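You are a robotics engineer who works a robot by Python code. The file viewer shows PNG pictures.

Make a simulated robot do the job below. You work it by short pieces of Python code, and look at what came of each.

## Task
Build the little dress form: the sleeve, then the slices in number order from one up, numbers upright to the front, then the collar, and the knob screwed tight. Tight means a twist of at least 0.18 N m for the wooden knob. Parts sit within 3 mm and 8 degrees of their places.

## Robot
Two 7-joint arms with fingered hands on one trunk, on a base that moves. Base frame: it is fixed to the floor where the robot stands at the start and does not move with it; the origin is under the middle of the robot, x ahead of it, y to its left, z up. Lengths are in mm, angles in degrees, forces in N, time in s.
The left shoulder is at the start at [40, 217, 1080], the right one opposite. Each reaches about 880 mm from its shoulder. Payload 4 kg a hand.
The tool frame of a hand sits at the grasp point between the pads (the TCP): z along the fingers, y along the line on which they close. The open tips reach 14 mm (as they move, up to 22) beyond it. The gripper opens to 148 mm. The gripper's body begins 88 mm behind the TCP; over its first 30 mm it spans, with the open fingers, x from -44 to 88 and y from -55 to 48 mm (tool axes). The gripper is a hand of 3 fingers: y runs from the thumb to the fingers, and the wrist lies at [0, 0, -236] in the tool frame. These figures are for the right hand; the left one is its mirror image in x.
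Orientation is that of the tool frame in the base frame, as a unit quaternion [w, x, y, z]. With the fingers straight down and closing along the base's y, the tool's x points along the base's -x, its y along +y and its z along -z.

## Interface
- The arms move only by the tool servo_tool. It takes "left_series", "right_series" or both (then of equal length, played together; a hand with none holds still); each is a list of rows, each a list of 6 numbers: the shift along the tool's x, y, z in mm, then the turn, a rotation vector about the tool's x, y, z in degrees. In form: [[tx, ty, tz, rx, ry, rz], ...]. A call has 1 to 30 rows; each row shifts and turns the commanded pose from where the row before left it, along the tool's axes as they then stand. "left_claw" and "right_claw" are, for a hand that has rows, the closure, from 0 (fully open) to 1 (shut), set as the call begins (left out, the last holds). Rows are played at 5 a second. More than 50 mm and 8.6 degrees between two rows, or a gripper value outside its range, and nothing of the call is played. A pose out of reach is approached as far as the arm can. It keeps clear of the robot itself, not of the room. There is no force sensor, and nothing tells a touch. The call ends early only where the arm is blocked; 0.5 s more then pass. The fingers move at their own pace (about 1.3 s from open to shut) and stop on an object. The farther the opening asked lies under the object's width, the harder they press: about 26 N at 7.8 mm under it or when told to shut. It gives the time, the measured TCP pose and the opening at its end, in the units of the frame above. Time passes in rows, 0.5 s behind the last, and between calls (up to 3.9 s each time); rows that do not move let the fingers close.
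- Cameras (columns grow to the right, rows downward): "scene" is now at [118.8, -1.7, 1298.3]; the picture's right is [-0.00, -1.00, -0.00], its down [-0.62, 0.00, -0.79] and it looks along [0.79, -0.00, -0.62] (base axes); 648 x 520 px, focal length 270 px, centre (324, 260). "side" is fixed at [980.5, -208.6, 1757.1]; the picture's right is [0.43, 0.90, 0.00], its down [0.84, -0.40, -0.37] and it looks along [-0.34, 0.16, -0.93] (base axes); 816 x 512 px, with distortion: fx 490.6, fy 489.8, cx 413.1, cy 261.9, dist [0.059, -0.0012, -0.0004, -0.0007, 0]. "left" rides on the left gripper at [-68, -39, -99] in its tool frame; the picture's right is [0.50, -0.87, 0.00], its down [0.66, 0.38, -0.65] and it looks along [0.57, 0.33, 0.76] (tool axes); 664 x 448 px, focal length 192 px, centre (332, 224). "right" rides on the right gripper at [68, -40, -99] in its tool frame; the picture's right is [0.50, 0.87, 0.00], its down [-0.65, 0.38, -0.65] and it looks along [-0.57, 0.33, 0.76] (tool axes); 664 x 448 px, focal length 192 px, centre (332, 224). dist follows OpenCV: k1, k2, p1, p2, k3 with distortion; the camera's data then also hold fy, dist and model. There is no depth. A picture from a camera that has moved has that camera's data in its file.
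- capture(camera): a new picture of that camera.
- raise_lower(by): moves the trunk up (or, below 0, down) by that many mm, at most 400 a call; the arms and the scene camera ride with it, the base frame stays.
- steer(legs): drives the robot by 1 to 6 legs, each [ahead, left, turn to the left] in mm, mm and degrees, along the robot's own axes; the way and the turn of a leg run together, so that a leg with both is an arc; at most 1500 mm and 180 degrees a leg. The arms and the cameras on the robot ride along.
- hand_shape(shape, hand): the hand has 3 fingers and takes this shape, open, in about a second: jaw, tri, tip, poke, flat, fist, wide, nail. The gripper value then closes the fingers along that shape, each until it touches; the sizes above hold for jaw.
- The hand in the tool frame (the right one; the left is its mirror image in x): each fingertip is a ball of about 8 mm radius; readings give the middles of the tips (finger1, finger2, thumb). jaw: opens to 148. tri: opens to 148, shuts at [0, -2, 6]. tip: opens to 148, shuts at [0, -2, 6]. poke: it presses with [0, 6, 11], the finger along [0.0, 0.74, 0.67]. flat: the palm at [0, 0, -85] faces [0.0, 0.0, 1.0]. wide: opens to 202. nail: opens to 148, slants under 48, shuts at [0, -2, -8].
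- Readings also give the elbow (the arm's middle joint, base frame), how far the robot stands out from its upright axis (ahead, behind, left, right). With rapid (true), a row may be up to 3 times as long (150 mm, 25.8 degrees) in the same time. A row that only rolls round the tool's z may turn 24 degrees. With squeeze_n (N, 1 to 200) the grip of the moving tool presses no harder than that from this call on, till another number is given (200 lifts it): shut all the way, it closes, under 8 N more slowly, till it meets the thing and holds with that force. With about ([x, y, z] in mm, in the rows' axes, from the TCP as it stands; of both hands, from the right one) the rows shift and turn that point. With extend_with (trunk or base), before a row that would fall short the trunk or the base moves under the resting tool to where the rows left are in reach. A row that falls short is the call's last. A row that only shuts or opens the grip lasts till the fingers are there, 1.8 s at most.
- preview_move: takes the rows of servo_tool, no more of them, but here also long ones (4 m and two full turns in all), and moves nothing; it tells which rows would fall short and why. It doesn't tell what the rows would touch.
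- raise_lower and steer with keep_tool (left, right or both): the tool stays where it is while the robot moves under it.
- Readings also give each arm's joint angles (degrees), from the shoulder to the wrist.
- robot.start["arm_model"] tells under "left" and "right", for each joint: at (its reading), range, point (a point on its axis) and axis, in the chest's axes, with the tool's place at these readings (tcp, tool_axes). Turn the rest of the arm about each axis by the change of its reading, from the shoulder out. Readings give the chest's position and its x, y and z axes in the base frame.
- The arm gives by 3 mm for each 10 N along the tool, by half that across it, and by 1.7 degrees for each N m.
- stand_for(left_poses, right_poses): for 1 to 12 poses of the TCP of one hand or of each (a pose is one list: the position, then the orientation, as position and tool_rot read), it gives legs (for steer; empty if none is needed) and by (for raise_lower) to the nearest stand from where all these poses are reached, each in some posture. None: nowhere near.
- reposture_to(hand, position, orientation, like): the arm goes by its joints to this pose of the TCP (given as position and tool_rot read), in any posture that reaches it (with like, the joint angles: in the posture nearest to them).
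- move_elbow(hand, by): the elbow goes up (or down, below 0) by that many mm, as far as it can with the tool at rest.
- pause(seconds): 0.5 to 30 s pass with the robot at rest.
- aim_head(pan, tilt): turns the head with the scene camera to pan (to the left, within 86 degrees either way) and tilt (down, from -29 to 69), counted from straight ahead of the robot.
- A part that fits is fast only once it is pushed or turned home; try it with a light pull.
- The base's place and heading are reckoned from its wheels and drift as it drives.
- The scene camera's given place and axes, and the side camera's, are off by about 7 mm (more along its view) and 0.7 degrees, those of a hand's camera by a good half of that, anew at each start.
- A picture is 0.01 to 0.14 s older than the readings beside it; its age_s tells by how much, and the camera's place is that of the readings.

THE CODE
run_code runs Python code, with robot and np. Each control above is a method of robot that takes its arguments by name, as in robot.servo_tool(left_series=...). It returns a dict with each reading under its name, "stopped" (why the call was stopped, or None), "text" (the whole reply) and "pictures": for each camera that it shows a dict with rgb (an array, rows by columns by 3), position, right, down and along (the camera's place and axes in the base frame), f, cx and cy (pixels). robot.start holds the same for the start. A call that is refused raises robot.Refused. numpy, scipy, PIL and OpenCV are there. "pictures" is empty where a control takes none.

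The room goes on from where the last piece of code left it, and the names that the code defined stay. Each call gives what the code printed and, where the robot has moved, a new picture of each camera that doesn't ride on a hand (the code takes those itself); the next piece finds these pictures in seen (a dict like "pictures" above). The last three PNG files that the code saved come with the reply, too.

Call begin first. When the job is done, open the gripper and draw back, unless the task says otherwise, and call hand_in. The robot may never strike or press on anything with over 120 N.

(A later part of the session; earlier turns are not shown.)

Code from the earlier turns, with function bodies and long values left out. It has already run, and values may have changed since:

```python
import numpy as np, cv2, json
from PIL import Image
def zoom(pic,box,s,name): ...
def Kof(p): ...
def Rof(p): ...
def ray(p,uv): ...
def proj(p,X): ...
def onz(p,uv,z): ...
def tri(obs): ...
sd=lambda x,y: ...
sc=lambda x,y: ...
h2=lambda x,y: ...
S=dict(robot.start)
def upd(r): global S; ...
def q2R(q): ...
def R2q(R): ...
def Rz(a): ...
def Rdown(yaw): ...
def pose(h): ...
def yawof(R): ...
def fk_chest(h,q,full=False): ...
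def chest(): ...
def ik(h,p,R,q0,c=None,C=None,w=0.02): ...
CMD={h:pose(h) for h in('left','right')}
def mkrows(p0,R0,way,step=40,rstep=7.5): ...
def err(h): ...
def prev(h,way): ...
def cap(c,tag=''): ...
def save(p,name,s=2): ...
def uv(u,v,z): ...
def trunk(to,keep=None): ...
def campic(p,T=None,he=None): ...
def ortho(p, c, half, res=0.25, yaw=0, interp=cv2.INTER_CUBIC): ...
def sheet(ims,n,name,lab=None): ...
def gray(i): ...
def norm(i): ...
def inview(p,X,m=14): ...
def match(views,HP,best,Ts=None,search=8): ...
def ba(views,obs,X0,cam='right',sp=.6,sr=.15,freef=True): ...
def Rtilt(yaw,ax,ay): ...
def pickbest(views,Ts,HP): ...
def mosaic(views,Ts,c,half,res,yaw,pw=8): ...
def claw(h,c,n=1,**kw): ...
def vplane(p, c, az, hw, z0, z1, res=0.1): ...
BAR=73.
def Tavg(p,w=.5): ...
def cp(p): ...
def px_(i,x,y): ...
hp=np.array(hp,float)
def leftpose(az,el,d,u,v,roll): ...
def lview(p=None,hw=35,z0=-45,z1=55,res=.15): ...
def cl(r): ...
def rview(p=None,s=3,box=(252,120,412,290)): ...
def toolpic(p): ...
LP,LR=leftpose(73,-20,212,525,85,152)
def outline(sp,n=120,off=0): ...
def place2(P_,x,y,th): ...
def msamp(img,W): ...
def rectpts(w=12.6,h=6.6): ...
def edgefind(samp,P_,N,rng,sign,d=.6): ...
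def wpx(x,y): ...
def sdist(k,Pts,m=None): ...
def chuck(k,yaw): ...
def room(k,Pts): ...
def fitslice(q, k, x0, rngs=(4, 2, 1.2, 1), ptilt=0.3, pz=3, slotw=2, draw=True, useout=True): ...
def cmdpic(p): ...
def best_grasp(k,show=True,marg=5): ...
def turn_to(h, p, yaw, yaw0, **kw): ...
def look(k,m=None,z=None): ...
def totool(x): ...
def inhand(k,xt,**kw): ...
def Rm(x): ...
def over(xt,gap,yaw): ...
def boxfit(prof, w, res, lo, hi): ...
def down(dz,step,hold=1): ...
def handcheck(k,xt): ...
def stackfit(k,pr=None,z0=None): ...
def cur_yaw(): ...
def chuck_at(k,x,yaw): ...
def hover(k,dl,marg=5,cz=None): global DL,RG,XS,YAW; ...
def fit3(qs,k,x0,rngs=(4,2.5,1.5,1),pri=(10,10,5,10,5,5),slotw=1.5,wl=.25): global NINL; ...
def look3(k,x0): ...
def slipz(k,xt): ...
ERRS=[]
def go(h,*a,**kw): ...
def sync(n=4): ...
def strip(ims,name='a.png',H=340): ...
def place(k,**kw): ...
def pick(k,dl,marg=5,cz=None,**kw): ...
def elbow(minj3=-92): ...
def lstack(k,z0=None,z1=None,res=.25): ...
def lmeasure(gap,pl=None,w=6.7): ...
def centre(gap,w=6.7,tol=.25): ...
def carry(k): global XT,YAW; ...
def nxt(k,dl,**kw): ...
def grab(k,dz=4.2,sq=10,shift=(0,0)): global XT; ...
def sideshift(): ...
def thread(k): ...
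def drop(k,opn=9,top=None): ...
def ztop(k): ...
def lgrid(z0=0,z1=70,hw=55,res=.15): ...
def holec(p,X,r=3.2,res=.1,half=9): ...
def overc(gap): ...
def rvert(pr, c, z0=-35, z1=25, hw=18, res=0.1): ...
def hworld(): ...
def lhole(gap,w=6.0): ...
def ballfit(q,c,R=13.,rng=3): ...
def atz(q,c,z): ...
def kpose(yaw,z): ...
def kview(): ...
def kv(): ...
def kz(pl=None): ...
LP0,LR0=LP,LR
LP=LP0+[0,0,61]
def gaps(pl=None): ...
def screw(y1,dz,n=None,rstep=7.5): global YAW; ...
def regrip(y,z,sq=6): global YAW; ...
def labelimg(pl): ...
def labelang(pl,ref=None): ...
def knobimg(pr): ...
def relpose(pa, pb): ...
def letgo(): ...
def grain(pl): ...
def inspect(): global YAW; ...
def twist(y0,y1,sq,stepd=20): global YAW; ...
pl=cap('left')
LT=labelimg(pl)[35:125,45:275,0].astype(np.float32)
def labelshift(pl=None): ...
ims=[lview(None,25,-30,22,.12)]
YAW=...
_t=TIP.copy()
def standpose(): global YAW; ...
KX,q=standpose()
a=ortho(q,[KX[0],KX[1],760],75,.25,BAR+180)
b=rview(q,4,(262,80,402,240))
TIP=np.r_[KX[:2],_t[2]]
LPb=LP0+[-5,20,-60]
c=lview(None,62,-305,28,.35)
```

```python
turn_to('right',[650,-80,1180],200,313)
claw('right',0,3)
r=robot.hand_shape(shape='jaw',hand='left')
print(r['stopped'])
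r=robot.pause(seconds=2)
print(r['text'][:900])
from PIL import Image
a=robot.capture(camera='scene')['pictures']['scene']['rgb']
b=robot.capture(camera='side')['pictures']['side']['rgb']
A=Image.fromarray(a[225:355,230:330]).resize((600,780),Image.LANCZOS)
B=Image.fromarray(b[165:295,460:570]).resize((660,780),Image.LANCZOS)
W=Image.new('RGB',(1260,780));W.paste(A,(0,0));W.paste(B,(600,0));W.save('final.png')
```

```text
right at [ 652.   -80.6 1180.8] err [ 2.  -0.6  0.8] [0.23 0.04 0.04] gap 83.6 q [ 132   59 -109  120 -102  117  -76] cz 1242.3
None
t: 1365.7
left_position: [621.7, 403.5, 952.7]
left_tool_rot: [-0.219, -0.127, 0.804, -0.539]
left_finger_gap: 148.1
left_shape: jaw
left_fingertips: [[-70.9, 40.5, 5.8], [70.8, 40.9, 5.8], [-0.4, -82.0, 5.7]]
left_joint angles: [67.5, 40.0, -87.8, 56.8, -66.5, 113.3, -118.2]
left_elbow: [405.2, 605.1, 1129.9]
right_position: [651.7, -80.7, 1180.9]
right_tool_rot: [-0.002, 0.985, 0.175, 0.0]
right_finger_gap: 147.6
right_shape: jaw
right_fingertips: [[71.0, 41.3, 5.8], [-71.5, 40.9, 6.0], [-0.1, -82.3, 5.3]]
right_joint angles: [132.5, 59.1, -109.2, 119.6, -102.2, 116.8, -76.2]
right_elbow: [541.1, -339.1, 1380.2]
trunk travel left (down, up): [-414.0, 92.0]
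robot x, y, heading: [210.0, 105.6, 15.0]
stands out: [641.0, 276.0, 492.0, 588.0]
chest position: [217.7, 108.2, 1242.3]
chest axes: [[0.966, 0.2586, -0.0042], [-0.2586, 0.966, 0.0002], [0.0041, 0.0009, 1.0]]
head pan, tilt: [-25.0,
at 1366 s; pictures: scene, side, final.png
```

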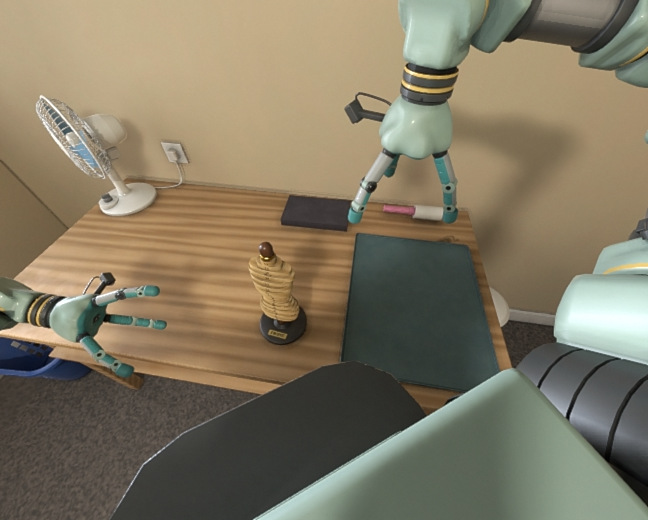

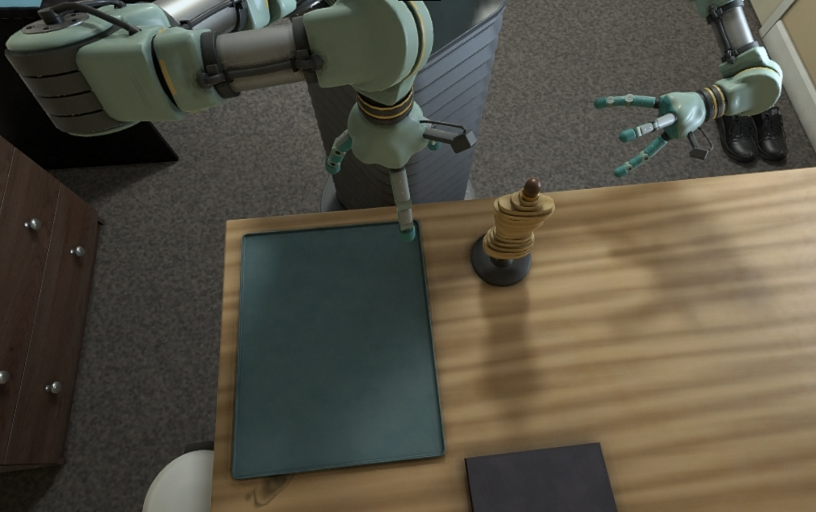

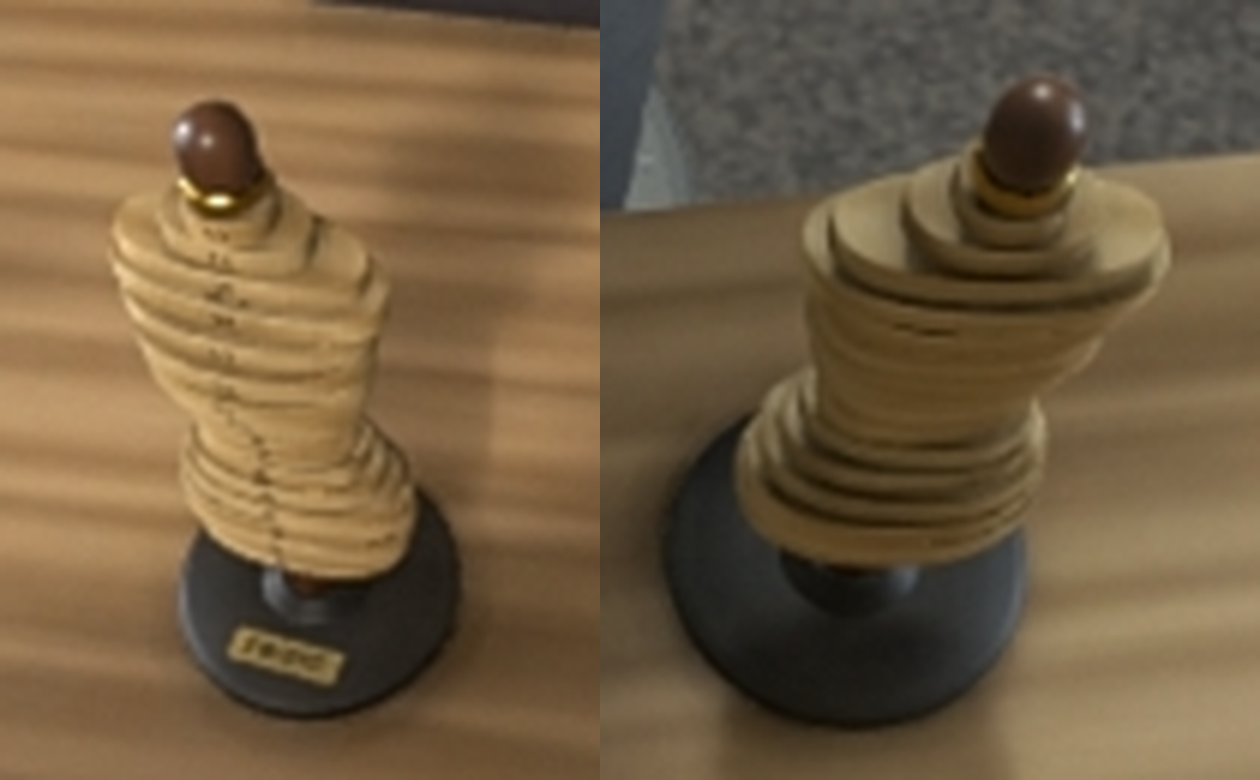

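Request:
hand_in()

```text
Handed in.
```

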